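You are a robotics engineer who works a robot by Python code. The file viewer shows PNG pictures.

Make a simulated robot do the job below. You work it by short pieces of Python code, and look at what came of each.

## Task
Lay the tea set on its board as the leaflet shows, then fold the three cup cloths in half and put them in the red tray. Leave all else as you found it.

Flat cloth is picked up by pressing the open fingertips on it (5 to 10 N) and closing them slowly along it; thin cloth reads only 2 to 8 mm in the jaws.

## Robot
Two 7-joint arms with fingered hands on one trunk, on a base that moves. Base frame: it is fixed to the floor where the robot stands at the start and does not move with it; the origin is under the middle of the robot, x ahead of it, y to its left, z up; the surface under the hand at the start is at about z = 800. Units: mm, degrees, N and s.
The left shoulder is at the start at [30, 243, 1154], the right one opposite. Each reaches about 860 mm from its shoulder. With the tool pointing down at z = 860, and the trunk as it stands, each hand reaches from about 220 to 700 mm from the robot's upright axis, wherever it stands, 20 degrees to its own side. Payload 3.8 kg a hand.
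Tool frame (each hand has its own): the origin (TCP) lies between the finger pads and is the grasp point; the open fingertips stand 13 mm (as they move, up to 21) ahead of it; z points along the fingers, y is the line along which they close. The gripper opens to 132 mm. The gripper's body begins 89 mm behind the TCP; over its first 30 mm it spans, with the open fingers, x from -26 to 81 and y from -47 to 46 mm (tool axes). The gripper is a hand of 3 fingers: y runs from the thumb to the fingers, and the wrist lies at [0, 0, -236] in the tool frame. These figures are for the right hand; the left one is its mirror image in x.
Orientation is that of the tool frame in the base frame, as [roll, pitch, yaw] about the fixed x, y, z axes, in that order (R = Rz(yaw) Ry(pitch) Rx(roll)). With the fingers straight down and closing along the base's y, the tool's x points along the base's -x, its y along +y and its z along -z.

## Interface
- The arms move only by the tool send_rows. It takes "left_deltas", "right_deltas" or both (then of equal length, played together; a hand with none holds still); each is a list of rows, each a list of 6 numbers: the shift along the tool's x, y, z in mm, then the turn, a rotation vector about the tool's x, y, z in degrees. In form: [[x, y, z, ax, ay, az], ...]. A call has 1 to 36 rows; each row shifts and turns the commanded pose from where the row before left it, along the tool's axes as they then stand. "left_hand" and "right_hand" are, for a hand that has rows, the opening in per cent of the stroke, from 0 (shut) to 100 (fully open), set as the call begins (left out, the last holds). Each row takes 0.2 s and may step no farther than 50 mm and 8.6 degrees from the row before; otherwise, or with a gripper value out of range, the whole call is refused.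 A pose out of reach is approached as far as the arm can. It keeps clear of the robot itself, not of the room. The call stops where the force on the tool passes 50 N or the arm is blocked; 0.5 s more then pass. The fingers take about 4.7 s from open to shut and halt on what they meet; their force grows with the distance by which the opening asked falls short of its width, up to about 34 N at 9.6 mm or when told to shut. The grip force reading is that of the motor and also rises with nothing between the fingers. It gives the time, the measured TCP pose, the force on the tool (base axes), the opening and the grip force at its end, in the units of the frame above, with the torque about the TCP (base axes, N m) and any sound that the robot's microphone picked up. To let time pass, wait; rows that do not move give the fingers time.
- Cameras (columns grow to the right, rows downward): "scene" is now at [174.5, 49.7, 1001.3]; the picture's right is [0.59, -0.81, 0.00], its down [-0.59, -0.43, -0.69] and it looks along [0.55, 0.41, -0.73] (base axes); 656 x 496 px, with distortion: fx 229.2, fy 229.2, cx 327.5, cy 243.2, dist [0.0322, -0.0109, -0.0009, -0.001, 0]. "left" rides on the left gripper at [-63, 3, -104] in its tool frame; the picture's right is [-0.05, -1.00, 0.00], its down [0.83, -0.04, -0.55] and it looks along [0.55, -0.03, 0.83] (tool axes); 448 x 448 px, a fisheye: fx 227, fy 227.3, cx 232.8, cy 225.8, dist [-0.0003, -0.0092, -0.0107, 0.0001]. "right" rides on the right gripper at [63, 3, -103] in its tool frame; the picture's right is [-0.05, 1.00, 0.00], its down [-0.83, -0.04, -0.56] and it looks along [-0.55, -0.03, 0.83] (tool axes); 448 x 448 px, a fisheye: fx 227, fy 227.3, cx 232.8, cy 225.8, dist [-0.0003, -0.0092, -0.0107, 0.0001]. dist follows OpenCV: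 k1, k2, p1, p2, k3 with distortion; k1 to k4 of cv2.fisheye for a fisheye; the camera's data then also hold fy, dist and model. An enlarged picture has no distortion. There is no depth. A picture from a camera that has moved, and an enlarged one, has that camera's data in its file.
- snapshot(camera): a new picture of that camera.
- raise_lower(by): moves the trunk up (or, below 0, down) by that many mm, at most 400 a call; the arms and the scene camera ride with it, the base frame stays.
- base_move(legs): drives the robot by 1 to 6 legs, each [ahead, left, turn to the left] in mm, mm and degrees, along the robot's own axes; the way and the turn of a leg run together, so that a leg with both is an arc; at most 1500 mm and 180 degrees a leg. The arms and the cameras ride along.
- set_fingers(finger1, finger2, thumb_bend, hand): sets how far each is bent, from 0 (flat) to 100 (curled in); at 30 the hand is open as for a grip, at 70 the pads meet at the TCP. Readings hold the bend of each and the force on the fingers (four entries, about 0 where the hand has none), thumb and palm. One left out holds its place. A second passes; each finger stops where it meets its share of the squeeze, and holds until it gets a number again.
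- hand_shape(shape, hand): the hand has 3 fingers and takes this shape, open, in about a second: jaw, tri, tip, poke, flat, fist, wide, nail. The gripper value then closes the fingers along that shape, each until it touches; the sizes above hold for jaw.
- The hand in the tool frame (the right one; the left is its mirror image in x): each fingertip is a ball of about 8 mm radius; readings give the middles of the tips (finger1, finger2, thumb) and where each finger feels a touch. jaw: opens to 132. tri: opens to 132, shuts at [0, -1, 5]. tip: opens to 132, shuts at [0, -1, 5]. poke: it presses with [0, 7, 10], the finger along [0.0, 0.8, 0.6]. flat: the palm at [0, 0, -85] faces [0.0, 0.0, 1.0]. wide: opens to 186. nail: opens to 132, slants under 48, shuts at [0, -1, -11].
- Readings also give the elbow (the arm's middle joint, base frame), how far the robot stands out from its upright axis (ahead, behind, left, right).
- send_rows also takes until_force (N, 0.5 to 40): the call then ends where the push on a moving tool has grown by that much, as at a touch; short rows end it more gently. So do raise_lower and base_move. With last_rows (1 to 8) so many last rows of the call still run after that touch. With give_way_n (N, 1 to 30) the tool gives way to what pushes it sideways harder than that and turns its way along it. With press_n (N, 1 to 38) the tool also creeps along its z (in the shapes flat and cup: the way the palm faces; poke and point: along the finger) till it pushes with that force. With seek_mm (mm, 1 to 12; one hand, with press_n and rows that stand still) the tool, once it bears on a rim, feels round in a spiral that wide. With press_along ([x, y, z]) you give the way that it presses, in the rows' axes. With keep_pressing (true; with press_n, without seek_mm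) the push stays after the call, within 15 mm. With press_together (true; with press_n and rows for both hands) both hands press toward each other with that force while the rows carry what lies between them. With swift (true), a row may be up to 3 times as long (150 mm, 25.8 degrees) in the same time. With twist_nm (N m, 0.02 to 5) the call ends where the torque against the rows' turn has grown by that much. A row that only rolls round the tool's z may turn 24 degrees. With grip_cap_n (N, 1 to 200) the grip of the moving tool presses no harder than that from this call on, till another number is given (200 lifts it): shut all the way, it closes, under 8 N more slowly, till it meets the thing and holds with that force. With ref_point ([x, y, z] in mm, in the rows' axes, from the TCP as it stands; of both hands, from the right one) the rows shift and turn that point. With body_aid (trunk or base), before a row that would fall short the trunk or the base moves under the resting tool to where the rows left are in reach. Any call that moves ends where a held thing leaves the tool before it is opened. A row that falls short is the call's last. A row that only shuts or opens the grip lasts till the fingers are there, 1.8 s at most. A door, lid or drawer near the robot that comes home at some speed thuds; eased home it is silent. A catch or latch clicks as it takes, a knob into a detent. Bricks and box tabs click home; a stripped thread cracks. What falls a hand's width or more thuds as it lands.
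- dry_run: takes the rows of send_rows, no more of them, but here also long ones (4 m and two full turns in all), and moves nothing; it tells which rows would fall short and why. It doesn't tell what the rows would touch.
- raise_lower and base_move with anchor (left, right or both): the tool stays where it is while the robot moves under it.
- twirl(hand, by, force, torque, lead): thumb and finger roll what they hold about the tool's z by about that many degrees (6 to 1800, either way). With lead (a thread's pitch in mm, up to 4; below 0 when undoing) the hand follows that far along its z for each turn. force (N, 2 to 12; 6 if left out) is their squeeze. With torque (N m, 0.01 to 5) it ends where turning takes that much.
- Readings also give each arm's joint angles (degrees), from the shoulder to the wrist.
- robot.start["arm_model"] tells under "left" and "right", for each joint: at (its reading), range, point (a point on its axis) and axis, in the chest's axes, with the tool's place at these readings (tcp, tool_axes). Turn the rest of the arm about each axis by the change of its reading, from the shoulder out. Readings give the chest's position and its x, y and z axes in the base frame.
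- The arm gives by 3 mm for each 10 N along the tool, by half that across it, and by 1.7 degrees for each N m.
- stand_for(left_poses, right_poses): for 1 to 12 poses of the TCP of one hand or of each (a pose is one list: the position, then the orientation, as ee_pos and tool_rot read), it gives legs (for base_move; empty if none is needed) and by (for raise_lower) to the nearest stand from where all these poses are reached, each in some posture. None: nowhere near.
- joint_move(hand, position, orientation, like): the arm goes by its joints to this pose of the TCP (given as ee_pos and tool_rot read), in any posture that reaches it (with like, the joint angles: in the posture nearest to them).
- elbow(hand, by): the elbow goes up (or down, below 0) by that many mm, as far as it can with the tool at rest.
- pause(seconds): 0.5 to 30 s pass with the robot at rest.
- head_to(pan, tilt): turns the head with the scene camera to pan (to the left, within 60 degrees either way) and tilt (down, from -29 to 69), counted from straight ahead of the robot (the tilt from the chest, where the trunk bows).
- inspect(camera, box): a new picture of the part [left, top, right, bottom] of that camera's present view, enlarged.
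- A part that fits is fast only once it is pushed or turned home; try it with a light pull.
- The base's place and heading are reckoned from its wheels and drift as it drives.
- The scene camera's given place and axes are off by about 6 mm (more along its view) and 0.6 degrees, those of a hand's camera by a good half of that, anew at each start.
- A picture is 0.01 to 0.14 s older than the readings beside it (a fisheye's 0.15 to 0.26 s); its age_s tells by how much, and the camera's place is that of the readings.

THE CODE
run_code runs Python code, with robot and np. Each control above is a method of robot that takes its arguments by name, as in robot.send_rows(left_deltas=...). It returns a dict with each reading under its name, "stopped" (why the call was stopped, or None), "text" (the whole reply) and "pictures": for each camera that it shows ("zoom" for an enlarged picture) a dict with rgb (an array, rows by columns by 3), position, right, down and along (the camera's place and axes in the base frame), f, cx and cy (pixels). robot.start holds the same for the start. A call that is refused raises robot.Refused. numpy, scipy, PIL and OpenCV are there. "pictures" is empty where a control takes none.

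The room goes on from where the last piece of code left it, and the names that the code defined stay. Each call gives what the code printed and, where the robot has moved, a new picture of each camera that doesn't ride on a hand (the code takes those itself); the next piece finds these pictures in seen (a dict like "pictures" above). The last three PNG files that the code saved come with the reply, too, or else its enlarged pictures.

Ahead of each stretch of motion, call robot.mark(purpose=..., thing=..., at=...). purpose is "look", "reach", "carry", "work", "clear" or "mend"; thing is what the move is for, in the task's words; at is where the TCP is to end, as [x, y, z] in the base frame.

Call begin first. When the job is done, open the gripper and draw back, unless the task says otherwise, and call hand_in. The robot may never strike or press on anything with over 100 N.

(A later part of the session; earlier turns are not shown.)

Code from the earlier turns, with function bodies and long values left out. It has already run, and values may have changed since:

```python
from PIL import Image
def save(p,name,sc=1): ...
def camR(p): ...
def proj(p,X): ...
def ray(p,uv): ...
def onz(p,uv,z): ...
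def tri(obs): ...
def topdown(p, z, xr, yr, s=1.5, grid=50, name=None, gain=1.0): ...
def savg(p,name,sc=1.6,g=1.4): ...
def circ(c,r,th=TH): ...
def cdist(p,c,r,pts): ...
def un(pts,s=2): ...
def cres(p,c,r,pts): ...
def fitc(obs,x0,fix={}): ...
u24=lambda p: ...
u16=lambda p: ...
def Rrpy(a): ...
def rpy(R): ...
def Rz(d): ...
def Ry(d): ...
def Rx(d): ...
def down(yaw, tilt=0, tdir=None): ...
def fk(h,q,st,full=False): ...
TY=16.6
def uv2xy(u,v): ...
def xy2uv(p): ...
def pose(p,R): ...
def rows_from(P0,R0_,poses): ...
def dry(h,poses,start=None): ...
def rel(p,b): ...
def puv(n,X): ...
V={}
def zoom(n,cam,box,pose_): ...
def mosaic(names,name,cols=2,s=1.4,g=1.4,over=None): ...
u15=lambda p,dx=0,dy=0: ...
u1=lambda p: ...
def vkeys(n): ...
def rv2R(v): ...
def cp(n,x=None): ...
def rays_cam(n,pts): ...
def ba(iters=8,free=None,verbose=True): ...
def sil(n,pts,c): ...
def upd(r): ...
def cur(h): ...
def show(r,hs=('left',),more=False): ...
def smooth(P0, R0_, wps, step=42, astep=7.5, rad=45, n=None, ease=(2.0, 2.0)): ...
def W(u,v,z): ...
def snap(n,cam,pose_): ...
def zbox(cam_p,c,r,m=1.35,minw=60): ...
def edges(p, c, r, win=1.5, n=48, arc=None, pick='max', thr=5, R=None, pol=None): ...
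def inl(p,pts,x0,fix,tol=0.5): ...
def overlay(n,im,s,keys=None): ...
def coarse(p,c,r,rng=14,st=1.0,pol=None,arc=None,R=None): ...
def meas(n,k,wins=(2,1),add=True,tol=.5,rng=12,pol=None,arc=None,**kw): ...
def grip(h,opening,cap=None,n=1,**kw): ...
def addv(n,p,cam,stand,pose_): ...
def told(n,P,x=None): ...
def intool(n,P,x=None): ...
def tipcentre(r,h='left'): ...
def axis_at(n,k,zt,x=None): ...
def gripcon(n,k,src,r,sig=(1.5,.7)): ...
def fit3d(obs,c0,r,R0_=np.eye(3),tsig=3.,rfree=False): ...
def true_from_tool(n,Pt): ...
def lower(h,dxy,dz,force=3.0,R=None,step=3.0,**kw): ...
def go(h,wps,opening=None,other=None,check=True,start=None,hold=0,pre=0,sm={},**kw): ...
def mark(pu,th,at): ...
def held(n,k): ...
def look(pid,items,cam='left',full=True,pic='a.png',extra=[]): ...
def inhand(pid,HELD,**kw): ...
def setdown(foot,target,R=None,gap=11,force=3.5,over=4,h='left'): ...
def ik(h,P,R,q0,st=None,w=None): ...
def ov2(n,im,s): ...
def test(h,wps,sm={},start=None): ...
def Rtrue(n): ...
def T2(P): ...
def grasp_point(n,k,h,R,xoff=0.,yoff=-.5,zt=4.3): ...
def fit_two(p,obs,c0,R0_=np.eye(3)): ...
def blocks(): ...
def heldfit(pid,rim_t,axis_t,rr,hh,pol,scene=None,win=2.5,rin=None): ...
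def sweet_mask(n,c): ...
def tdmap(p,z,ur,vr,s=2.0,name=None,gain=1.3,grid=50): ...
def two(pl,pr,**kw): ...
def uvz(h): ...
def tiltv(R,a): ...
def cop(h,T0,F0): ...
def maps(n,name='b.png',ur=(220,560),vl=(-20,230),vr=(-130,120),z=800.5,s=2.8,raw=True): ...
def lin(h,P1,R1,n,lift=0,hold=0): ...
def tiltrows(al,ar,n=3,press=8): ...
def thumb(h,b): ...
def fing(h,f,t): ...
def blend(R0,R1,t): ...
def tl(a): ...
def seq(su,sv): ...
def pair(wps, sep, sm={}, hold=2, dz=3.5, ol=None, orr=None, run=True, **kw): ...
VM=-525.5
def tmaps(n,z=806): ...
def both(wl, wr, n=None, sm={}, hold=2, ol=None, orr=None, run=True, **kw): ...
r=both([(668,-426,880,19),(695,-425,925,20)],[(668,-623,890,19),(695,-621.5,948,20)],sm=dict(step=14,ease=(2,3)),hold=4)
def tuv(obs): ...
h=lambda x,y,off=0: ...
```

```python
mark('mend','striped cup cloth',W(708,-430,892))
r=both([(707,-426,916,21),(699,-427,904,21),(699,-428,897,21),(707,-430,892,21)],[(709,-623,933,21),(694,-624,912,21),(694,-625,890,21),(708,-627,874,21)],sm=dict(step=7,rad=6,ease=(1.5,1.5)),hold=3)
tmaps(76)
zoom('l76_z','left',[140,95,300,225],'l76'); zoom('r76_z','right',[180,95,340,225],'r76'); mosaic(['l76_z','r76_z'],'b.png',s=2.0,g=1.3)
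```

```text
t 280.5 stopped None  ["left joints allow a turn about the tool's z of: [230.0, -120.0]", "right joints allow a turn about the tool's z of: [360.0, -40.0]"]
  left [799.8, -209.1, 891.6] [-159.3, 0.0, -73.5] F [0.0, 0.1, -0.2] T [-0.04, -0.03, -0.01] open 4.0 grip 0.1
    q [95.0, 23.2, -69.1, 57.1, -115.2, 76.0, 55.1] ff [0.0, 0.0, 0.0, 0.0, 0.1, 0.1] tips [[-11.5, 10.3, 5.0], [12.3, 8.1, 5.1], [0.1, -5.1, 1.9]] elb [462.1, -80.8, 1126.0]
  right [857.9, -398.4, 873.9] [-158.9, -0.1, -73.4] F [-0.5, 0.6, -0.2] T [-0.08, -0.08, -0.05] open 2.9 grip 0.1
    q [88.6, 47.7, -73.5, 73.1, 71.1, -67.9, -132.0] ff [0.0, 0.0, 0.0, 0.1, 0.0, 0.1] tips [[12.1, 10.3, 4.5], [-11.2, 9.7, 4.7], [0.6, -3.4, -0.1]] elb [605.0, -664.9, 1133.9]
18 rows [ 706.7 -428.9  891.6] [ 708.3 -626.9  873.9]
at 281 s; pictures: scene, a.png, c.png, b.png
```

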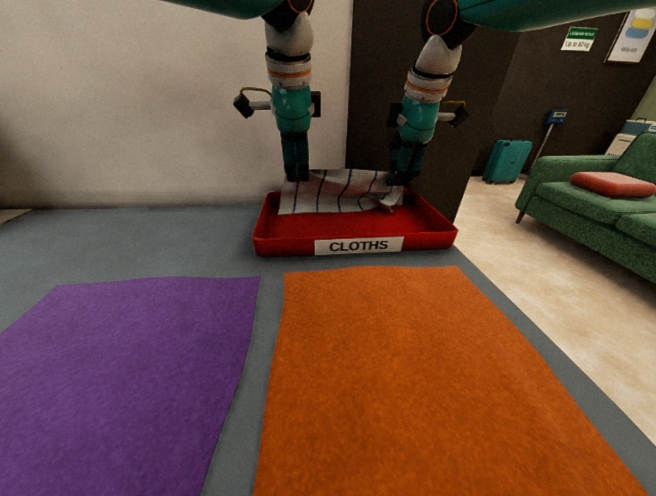

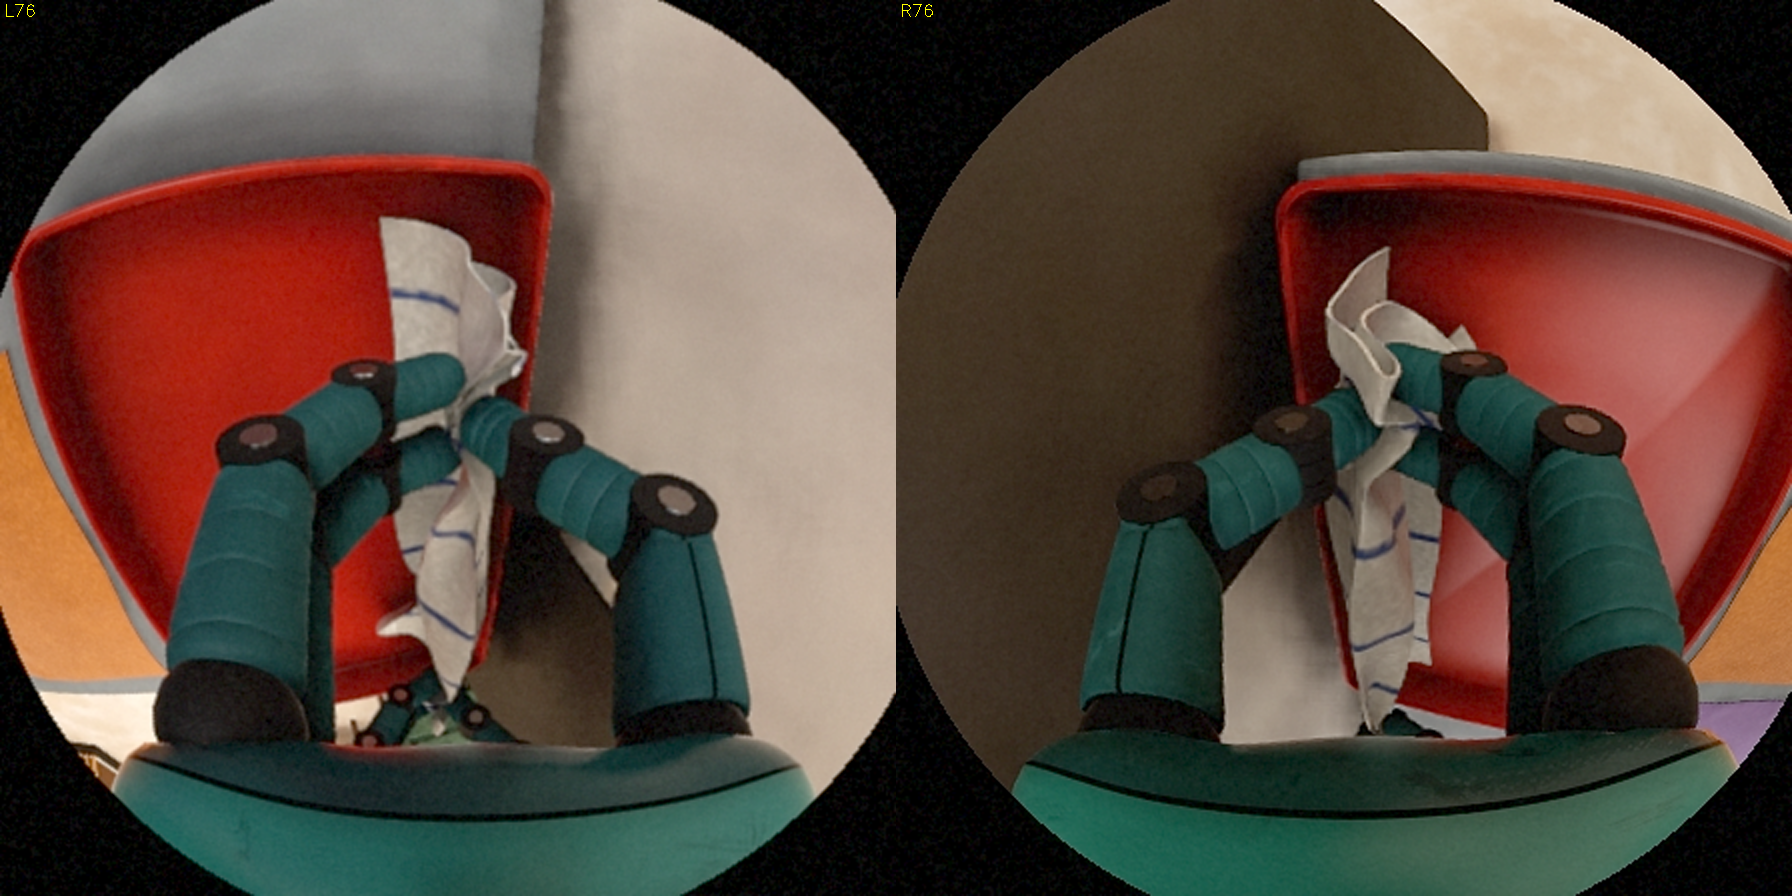

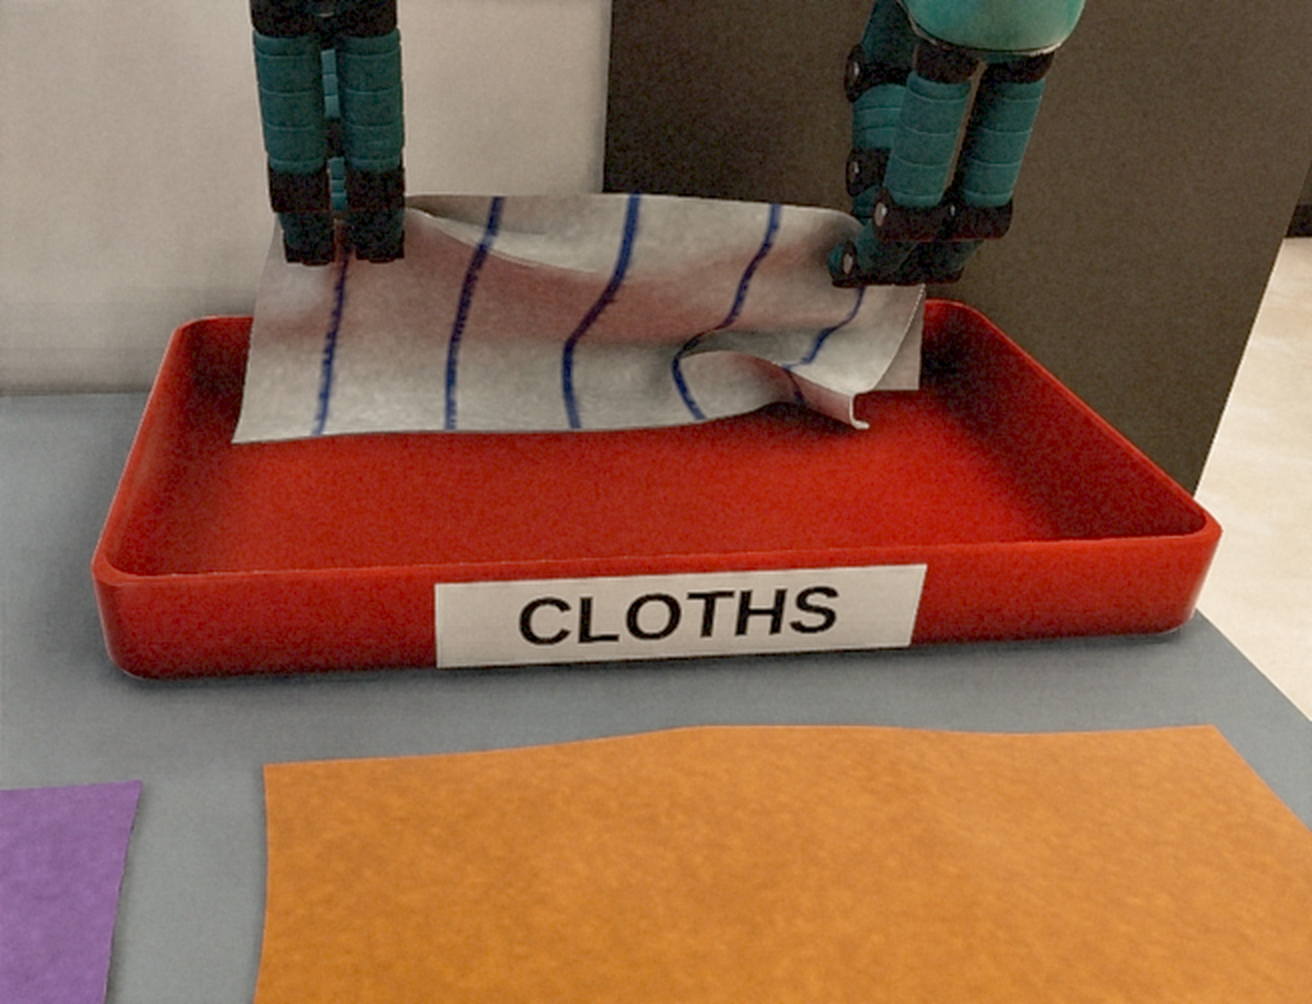

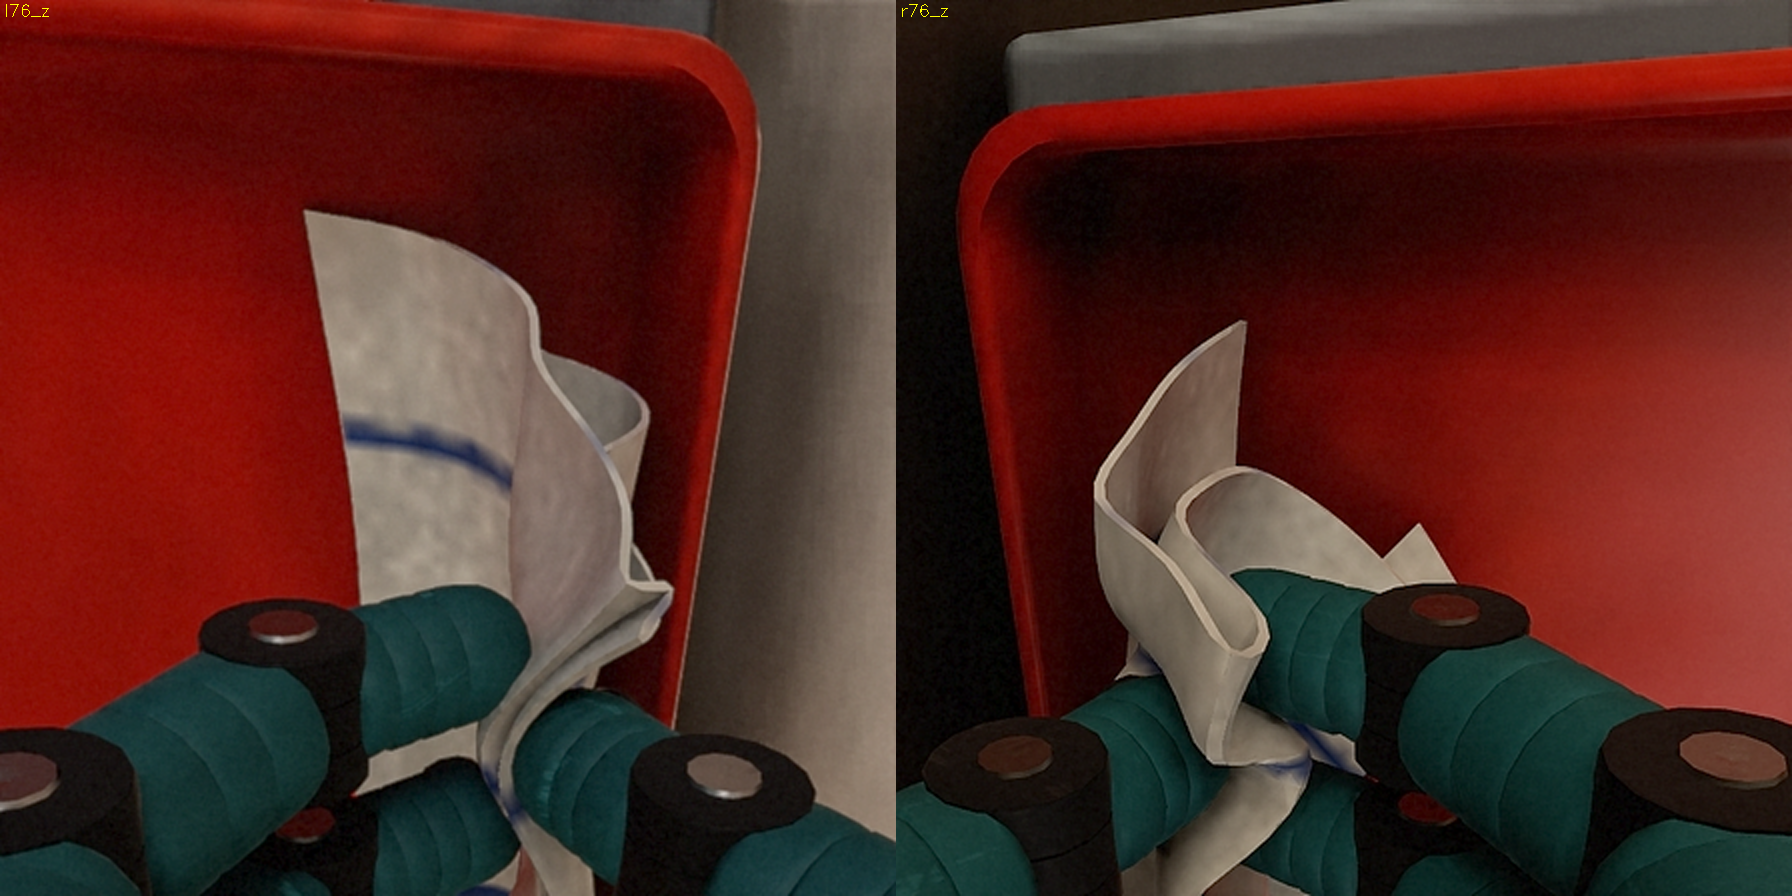

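```python
mark('mend','striped cup cloth',W(660,-429,892))
r=both([(712,-430,912,27),(724,-431,924,36)],[(713,-628,915,27),(725,-628.5,940,36)],sm=dict(step=13,rad=15,ease=(1.5,2)),hold=2)
tmaps(77)
```

```text
t 282.6 stopped None  ["left joints allow a turn about the tool's z of: [250.0, -120.0]", "right joints allow a turn about the tool's z of: [360.0, -60.0]"]
  left [816.9, -206.5, 924.1] [-143.7, 0.0, -73.4] F [-0.1, -0.4, 0.1] T [-0.02, -0.02, -0.01] open 4.0 grip 0.0
    q [95.0, 28.4, -72.4, 71.3, -129.3, 71.8, 68.7] ff [0.1, 0.0, 0.1, 0.0, 0.1, 0.1] tips [[-11.5, 10.3, 5.0], [12.3, 8.1, 5.1], [0.1, -5.1, 1.9]] elb [453.9, -54.1, 1132.0]
  right [874.5, -395.5, 940.6] [-144.1, 0.2, -73.5] F [0.1, 1.1, -0.6] T [-0.09, -0.03, -0.07] open 2.9 grip 0.1
    q [90.9, 54.9, -73.7, 86.4, 59.3, -63.4, -120.4] ff [0.0, 0.0, 0.1, 0.0, 0.0, 0.0] tips [[12.1, 10.3, 4.5], [-11.2, 9.7, 4.7], [0.6, -3.4, -0.1]] elb [601.2, -697.9, 1160.0]
10 rows [ 723.9 -431.3  924.1] [ 725.1 -628.9  940.6]
at 283 s; pictures: scene, a.png, b.png, c.png
```

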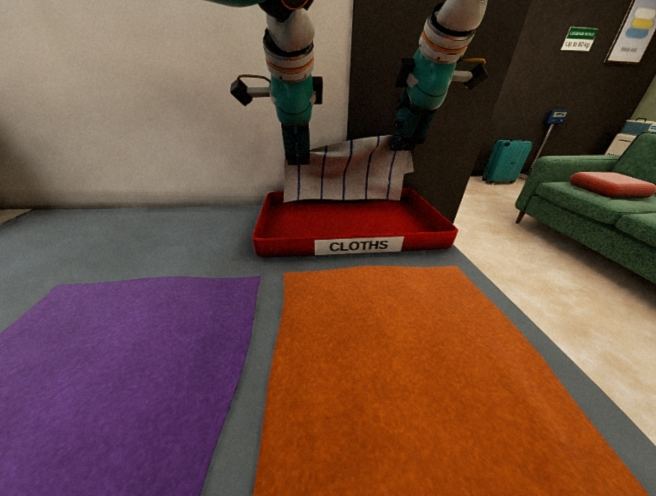

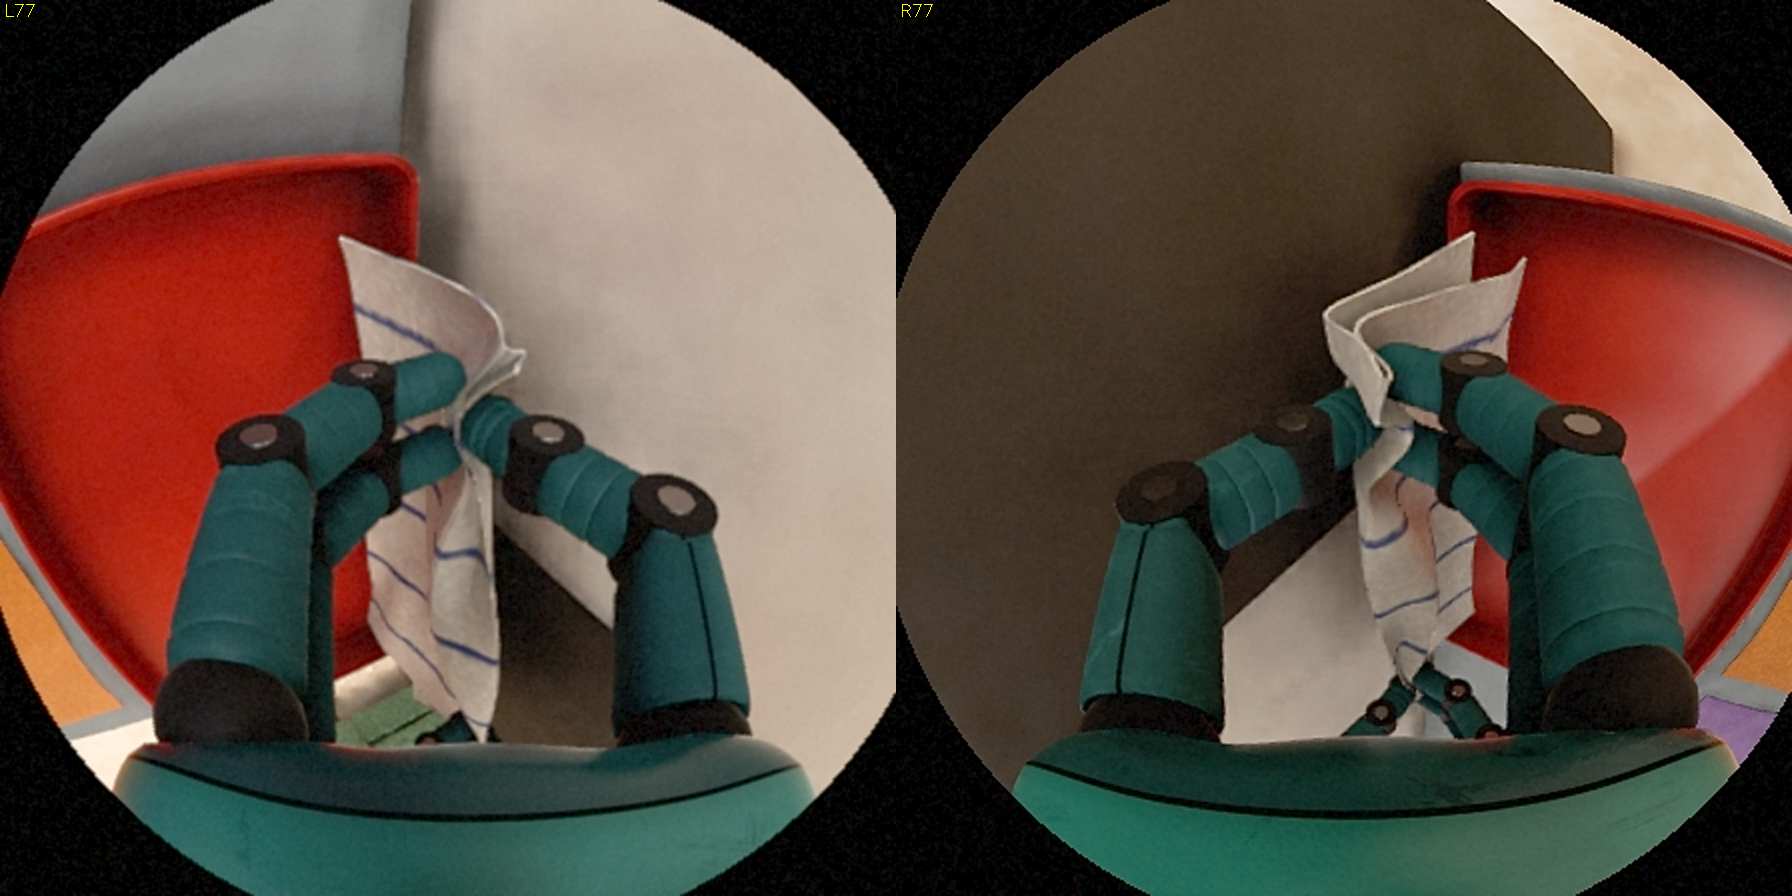

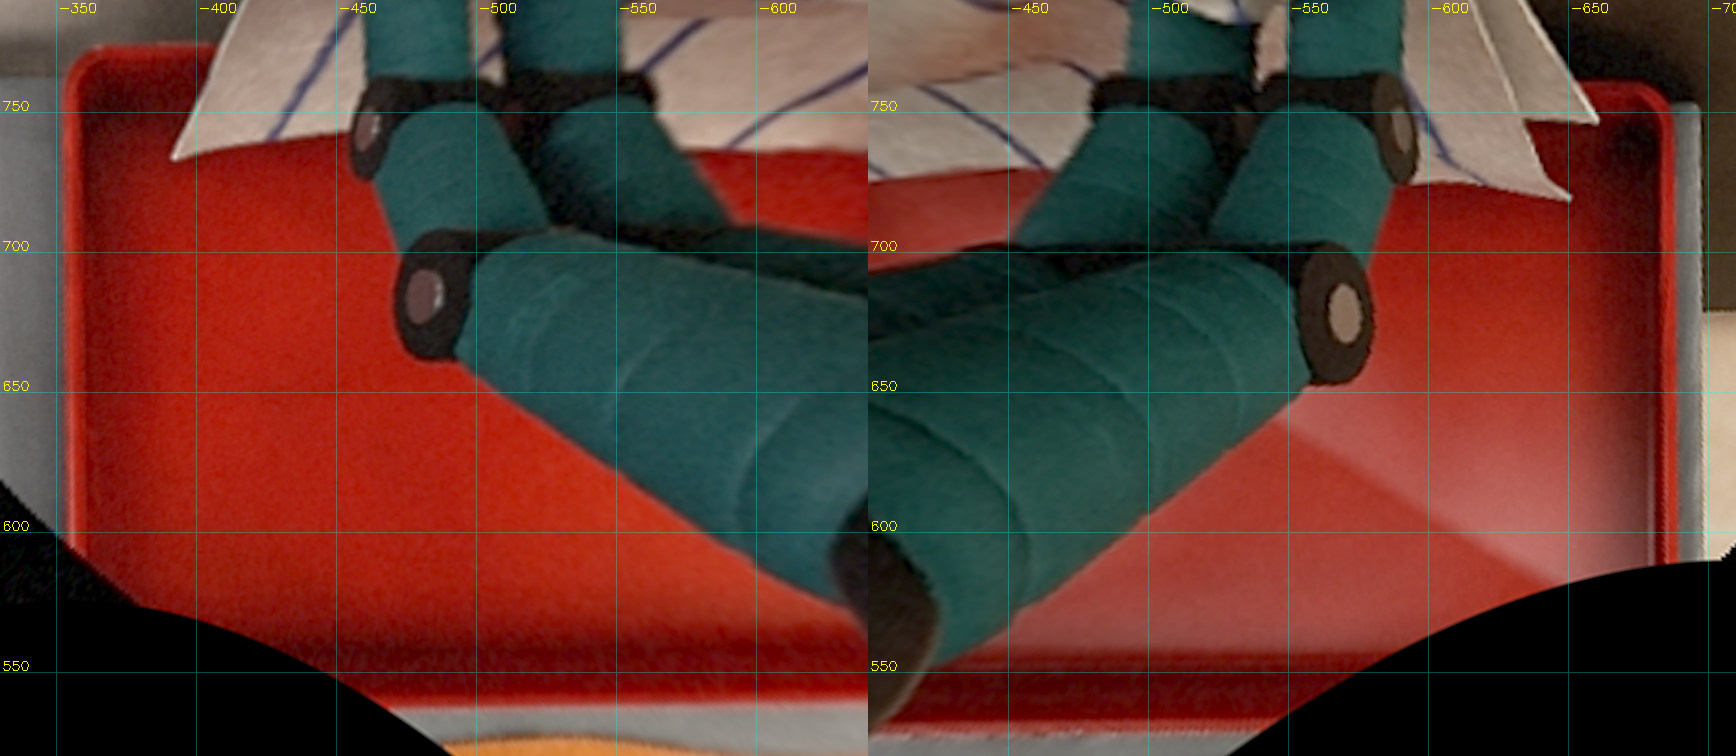

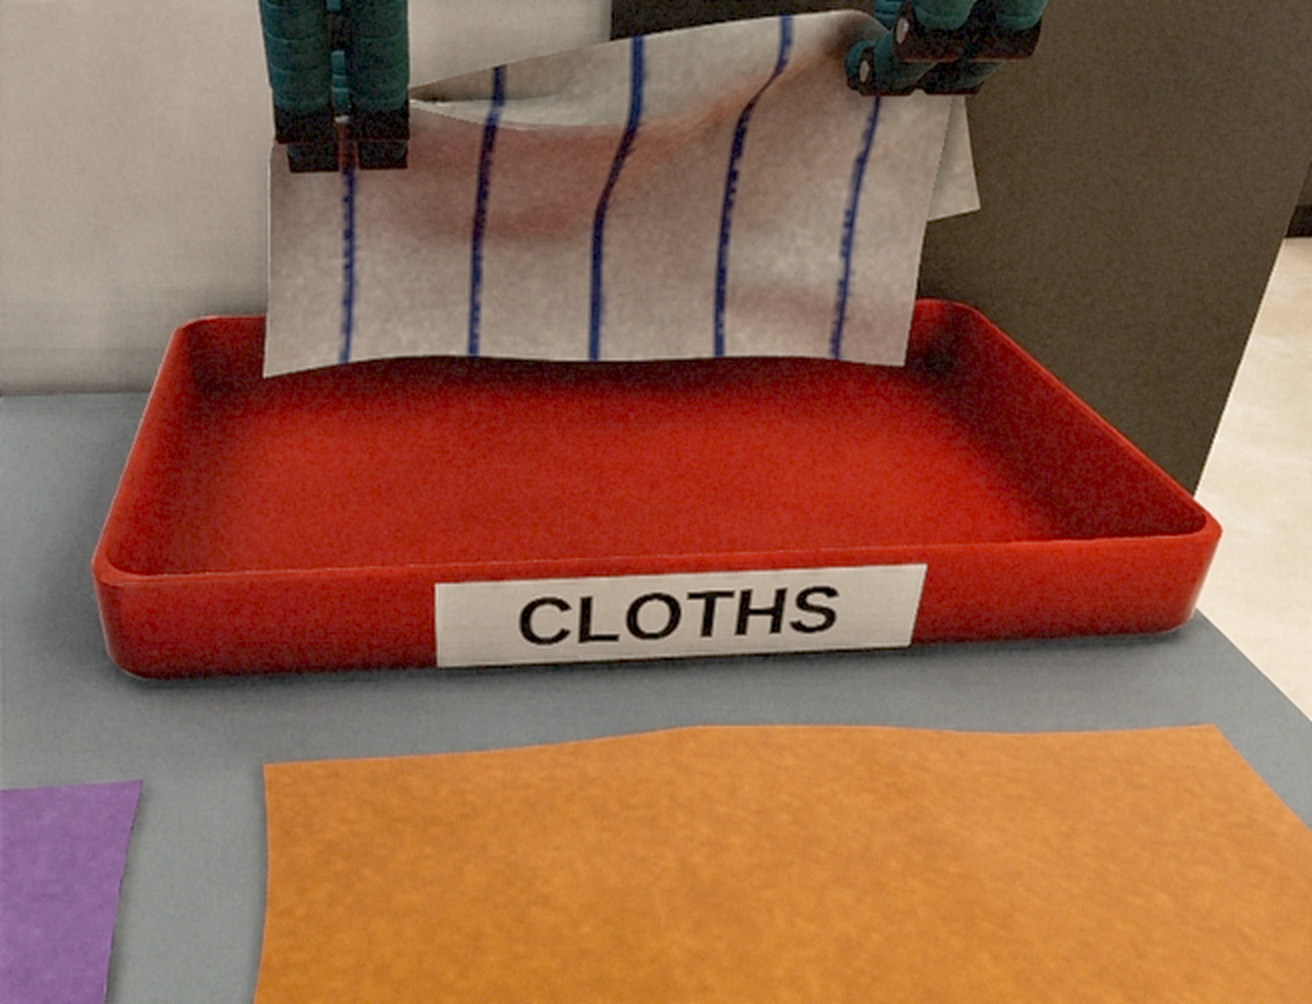

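```python
NL=tuv([('s77_t',h(264,377)),('L77',h(339,236))]); NR=tuv([('s77_t',h(905,366)),('R77',h(1526,258,896))]); FR=tuv([('s77_t',h(980,209)),('R77',h(1474,232,896))])
print(NL,NR,FR)
zl=924.1-(NL[0][2]+5-803); zr=940.6-(NR[0][2]+3-803); print(zl,zr)
r=both([(722,-431,zl+3,36),(700,-431,zl-2,34),(672,-430,zl-7,31),(655,-428,zl-20,28)],[(723,-628.5,zr+3,36),(701,-628.5,zr-2,34),(672,-627.5,zr-8,31),(652,-625.5,zr-26,28)],sm=dict(step=8,rad=6,ease=(1.5,1.5)),hold=2)
tmaps(78)
```

```text
(array([ 728.5, -391.1,  819.3]), array([1.6, 1.6])) (array([ 715.8, -650.7,  821.2]), array([2.9, 2.9])) (array([ 716.1, -668. ,  883.4]), array([2.7, 2.7]))
902.8000000000001 919.4
t 286.3 stopped None  ["left joints allow a turn about the tool's z of: [260.0, -120.0]", "right joints allow a turn about the tool's z of: [360.0, -60.0]"]
  left [749.9, -223.2, 882.9] [-151.9, 0.2, -73.4] F [-0.2, -0.2, 0.2] T [0.0, -0.03, 0.0] open 4.0 grip 0.1
    q [90.8, 31.1, -72.4, 82.7, -125.9, 78.0, 73.8] ff [0.0, 0.0, 0.1, 0.1, 0.0, 0.0] tips [[-11.5, 10.3, 5.0], [12.3, 8.1, 5.1], [0.1, -5.1, 1.9]] elb [443.9, -34.9, 1113.9]
  right [803.3, -413.3, 893.0] [-151.9, 0.1, -73.4] F [-0.1, 1.0, -0.2] T [-0.14, -0.02, -0.08] open 2.9 grip 0.1
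    q [86.7, 58.3, -74.5, 98.2, 60.7, -67.9, -114.4] ff [0.1, 0.1, 0.0, 0.1, 0.0, 0.0] tips [[12.1, 10.3, 4.5], [-11.2, 9.7, 4.7], [0.6, -3.4, -0.1]] elb [593.0, -722.0, 1148.0]
16 rows [ 654.9 -428.1  882.9] [ 651.7 -625.6  893. ]
at 287 s; pictures: scene, a.png, b.png, c.png
```

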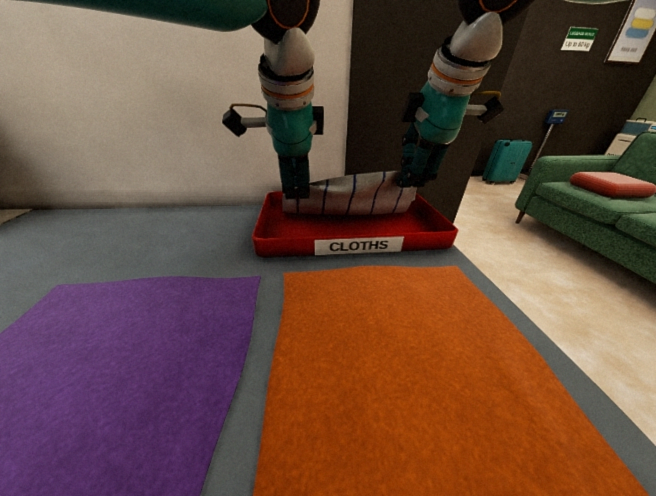

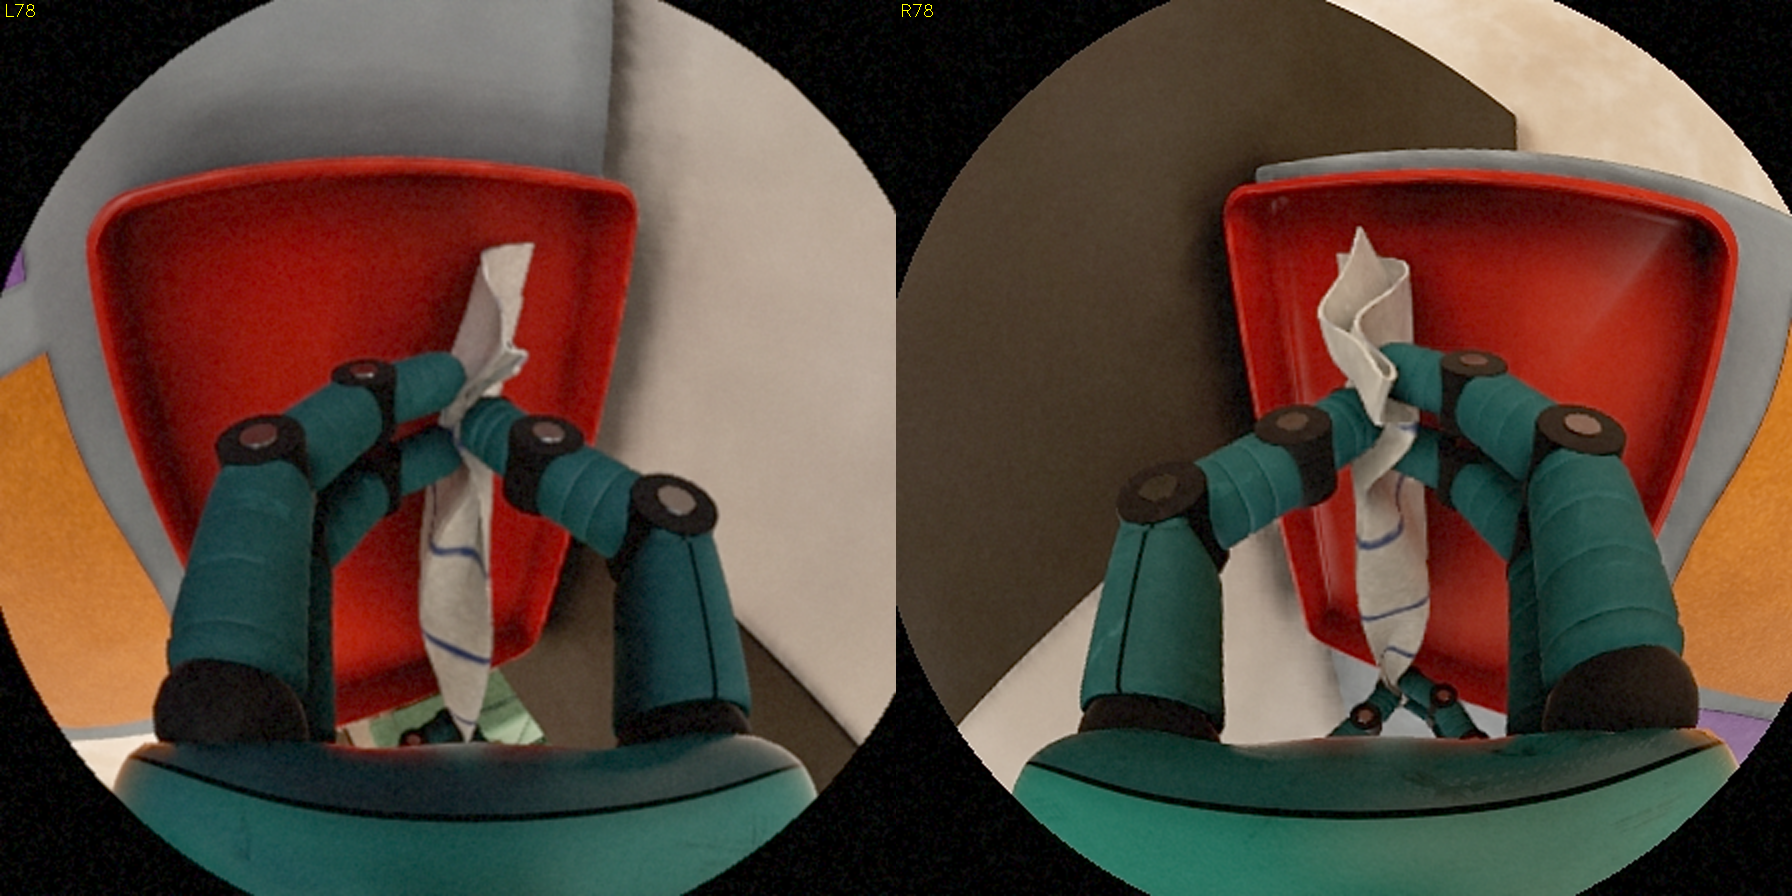

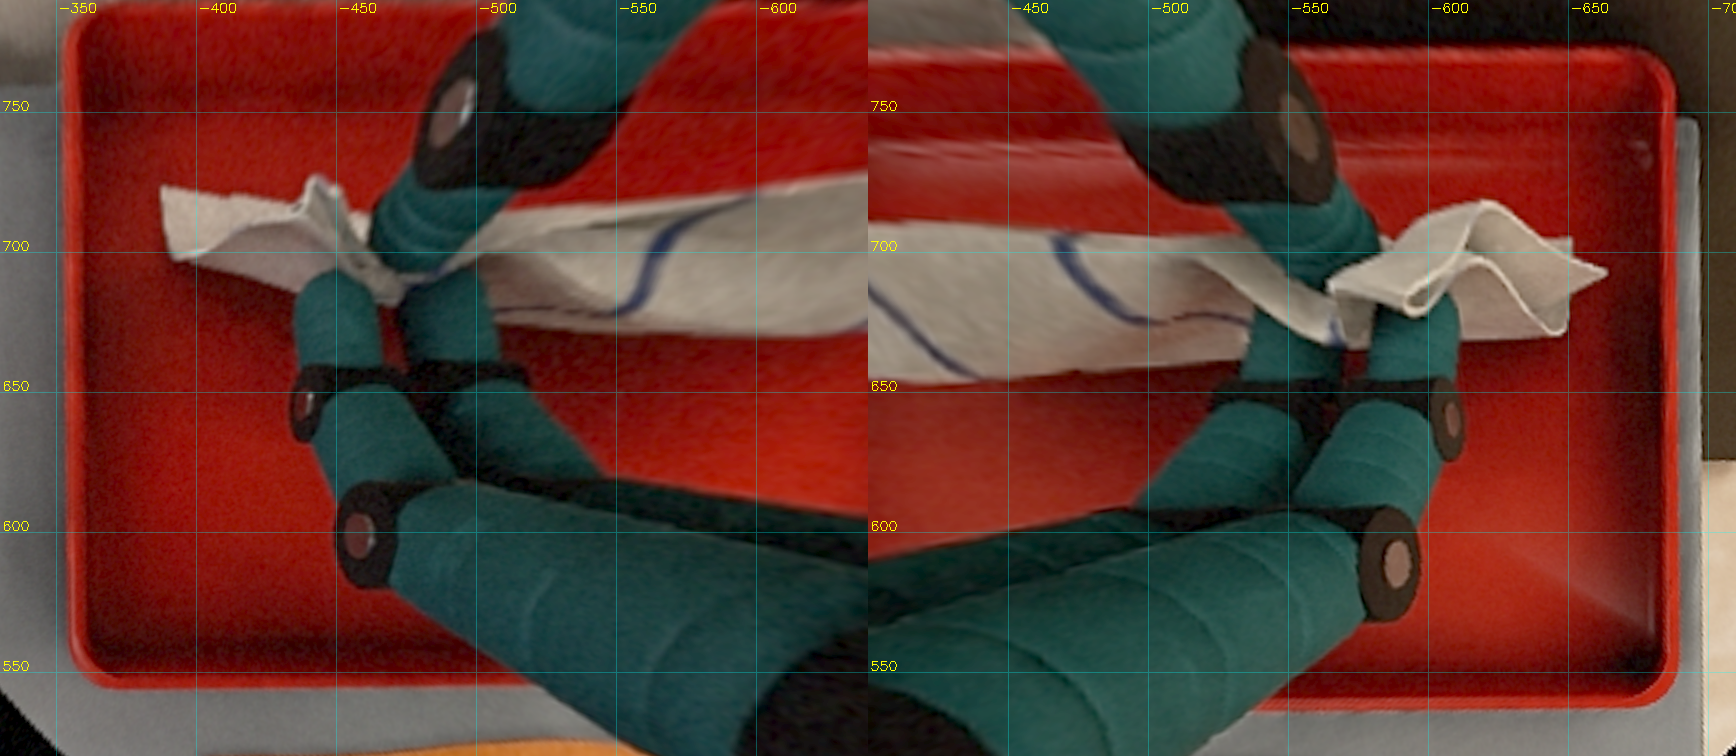

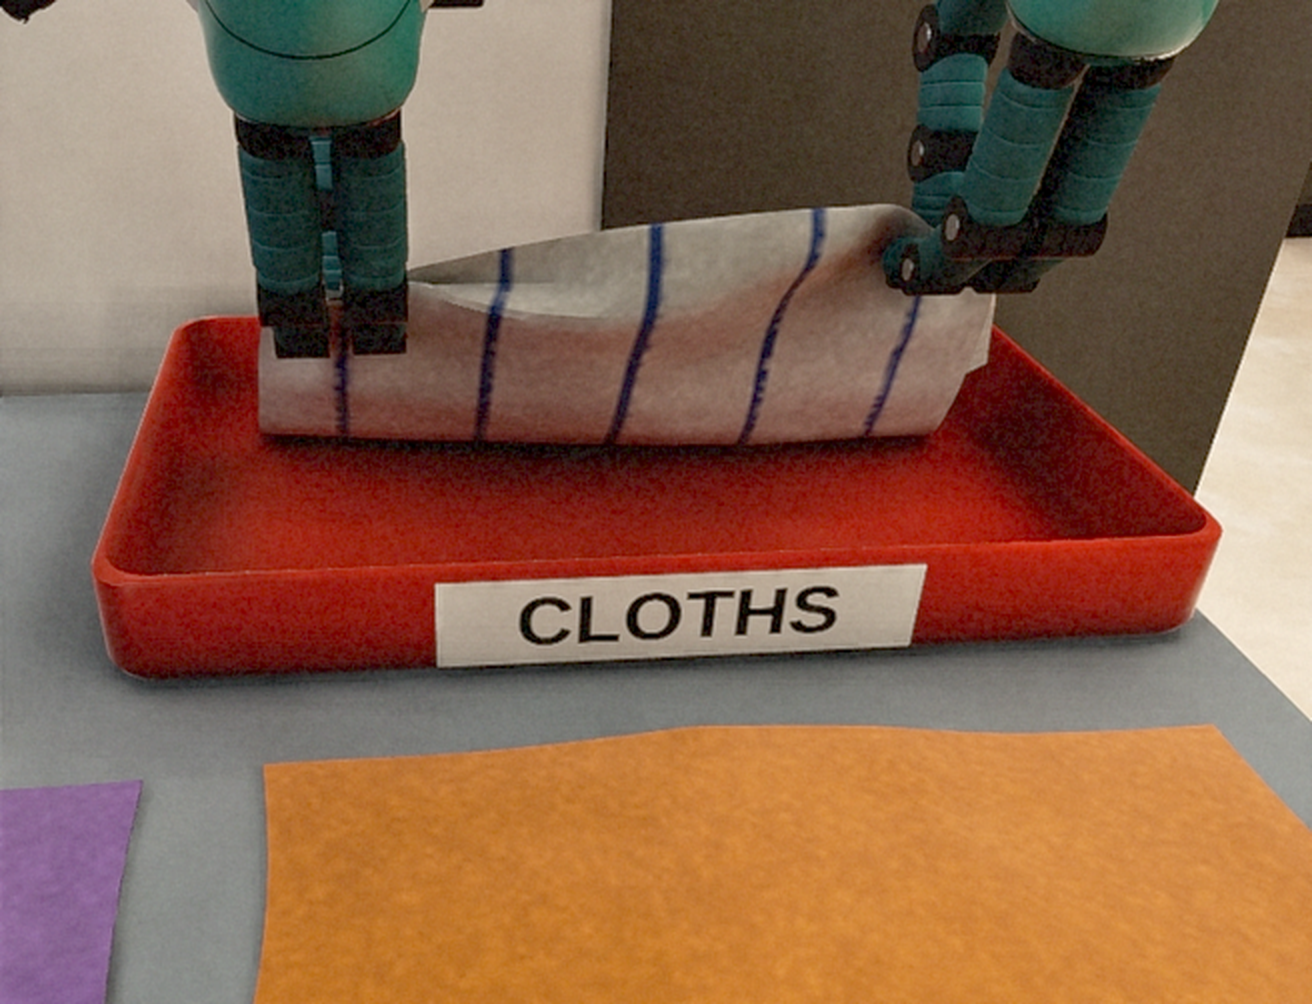

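```python
print('FR',tuv([('s78_t',h(988,364)),('R78',h(1360,228,896))]))
r=both([(656,-427.5,877,27),(657,-426.5,872,26)],[(664,-624,877,27),(682,-622,865,26)],sm=dict(step=7,rad=8,ease=(1.5,1.5)),hold=2)
tmaps(79)
zoom('l79_z','left',[180,95,320,225],'l79'); zoom('r79_z','right',[170,95,310,225],'r79'); mosaic(['l79_z','r79_z'],'a.png',s=2.0,g=1.3)
```

```text
FR (array([ 677.4, -664.8,  837.2]), array([2.5, 2.5]))
t 288.8 stopped None  ["left joints allow a turn about the tool's z of: [250.0, -130.0]", "right joints allow a turn about the tool's z of: [360.0, -50.0]"]
  left [751.1, -221.3, 872.4] [-153.8, 0.1, -73.4] F [-0.3, -0.1, 0.3] T [-0.01, -0.04, 0.01] open 4.0 grip 0.2
    q [90.2, 30.4, -72.3, 80.3, -124.6, 77.2, 71.9] ff [0.0, 0.0, 0.0, 0.0, 0.0, 0.0] tips [[-11.5, 10.3, 5.0], [12.3, 8.1, 5.1], [0.1, -5.1, 1.9]] elb [443.9, -37.0, 1109.1]
  right [831.6, -400.8, 865.4] [-154.0, -0.2, -73.5] F [-0.2, 0.6, -0.3] T [-0.09, -0.06, -0.05] open 2.9 grip 0.1
    q [86.3, 52.2, -75.3, 86.3, 62.8, -65.5, -120.5] ff [0.0, 0.0, 0.0, 0.0, 0.0, 0.0] tips [[12.1, 10.3, 4.5], [-11.2, 9.7, 4.7], [0.6, -3.4, -0.1]] elb [600.1, -692.0, 1132.1]
10 rows [ 656.6 -426.7  872.4] [ 682.4 -621.7  865.4]
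at 289 s; pictures: scene, b.png, c.png, a.png
```

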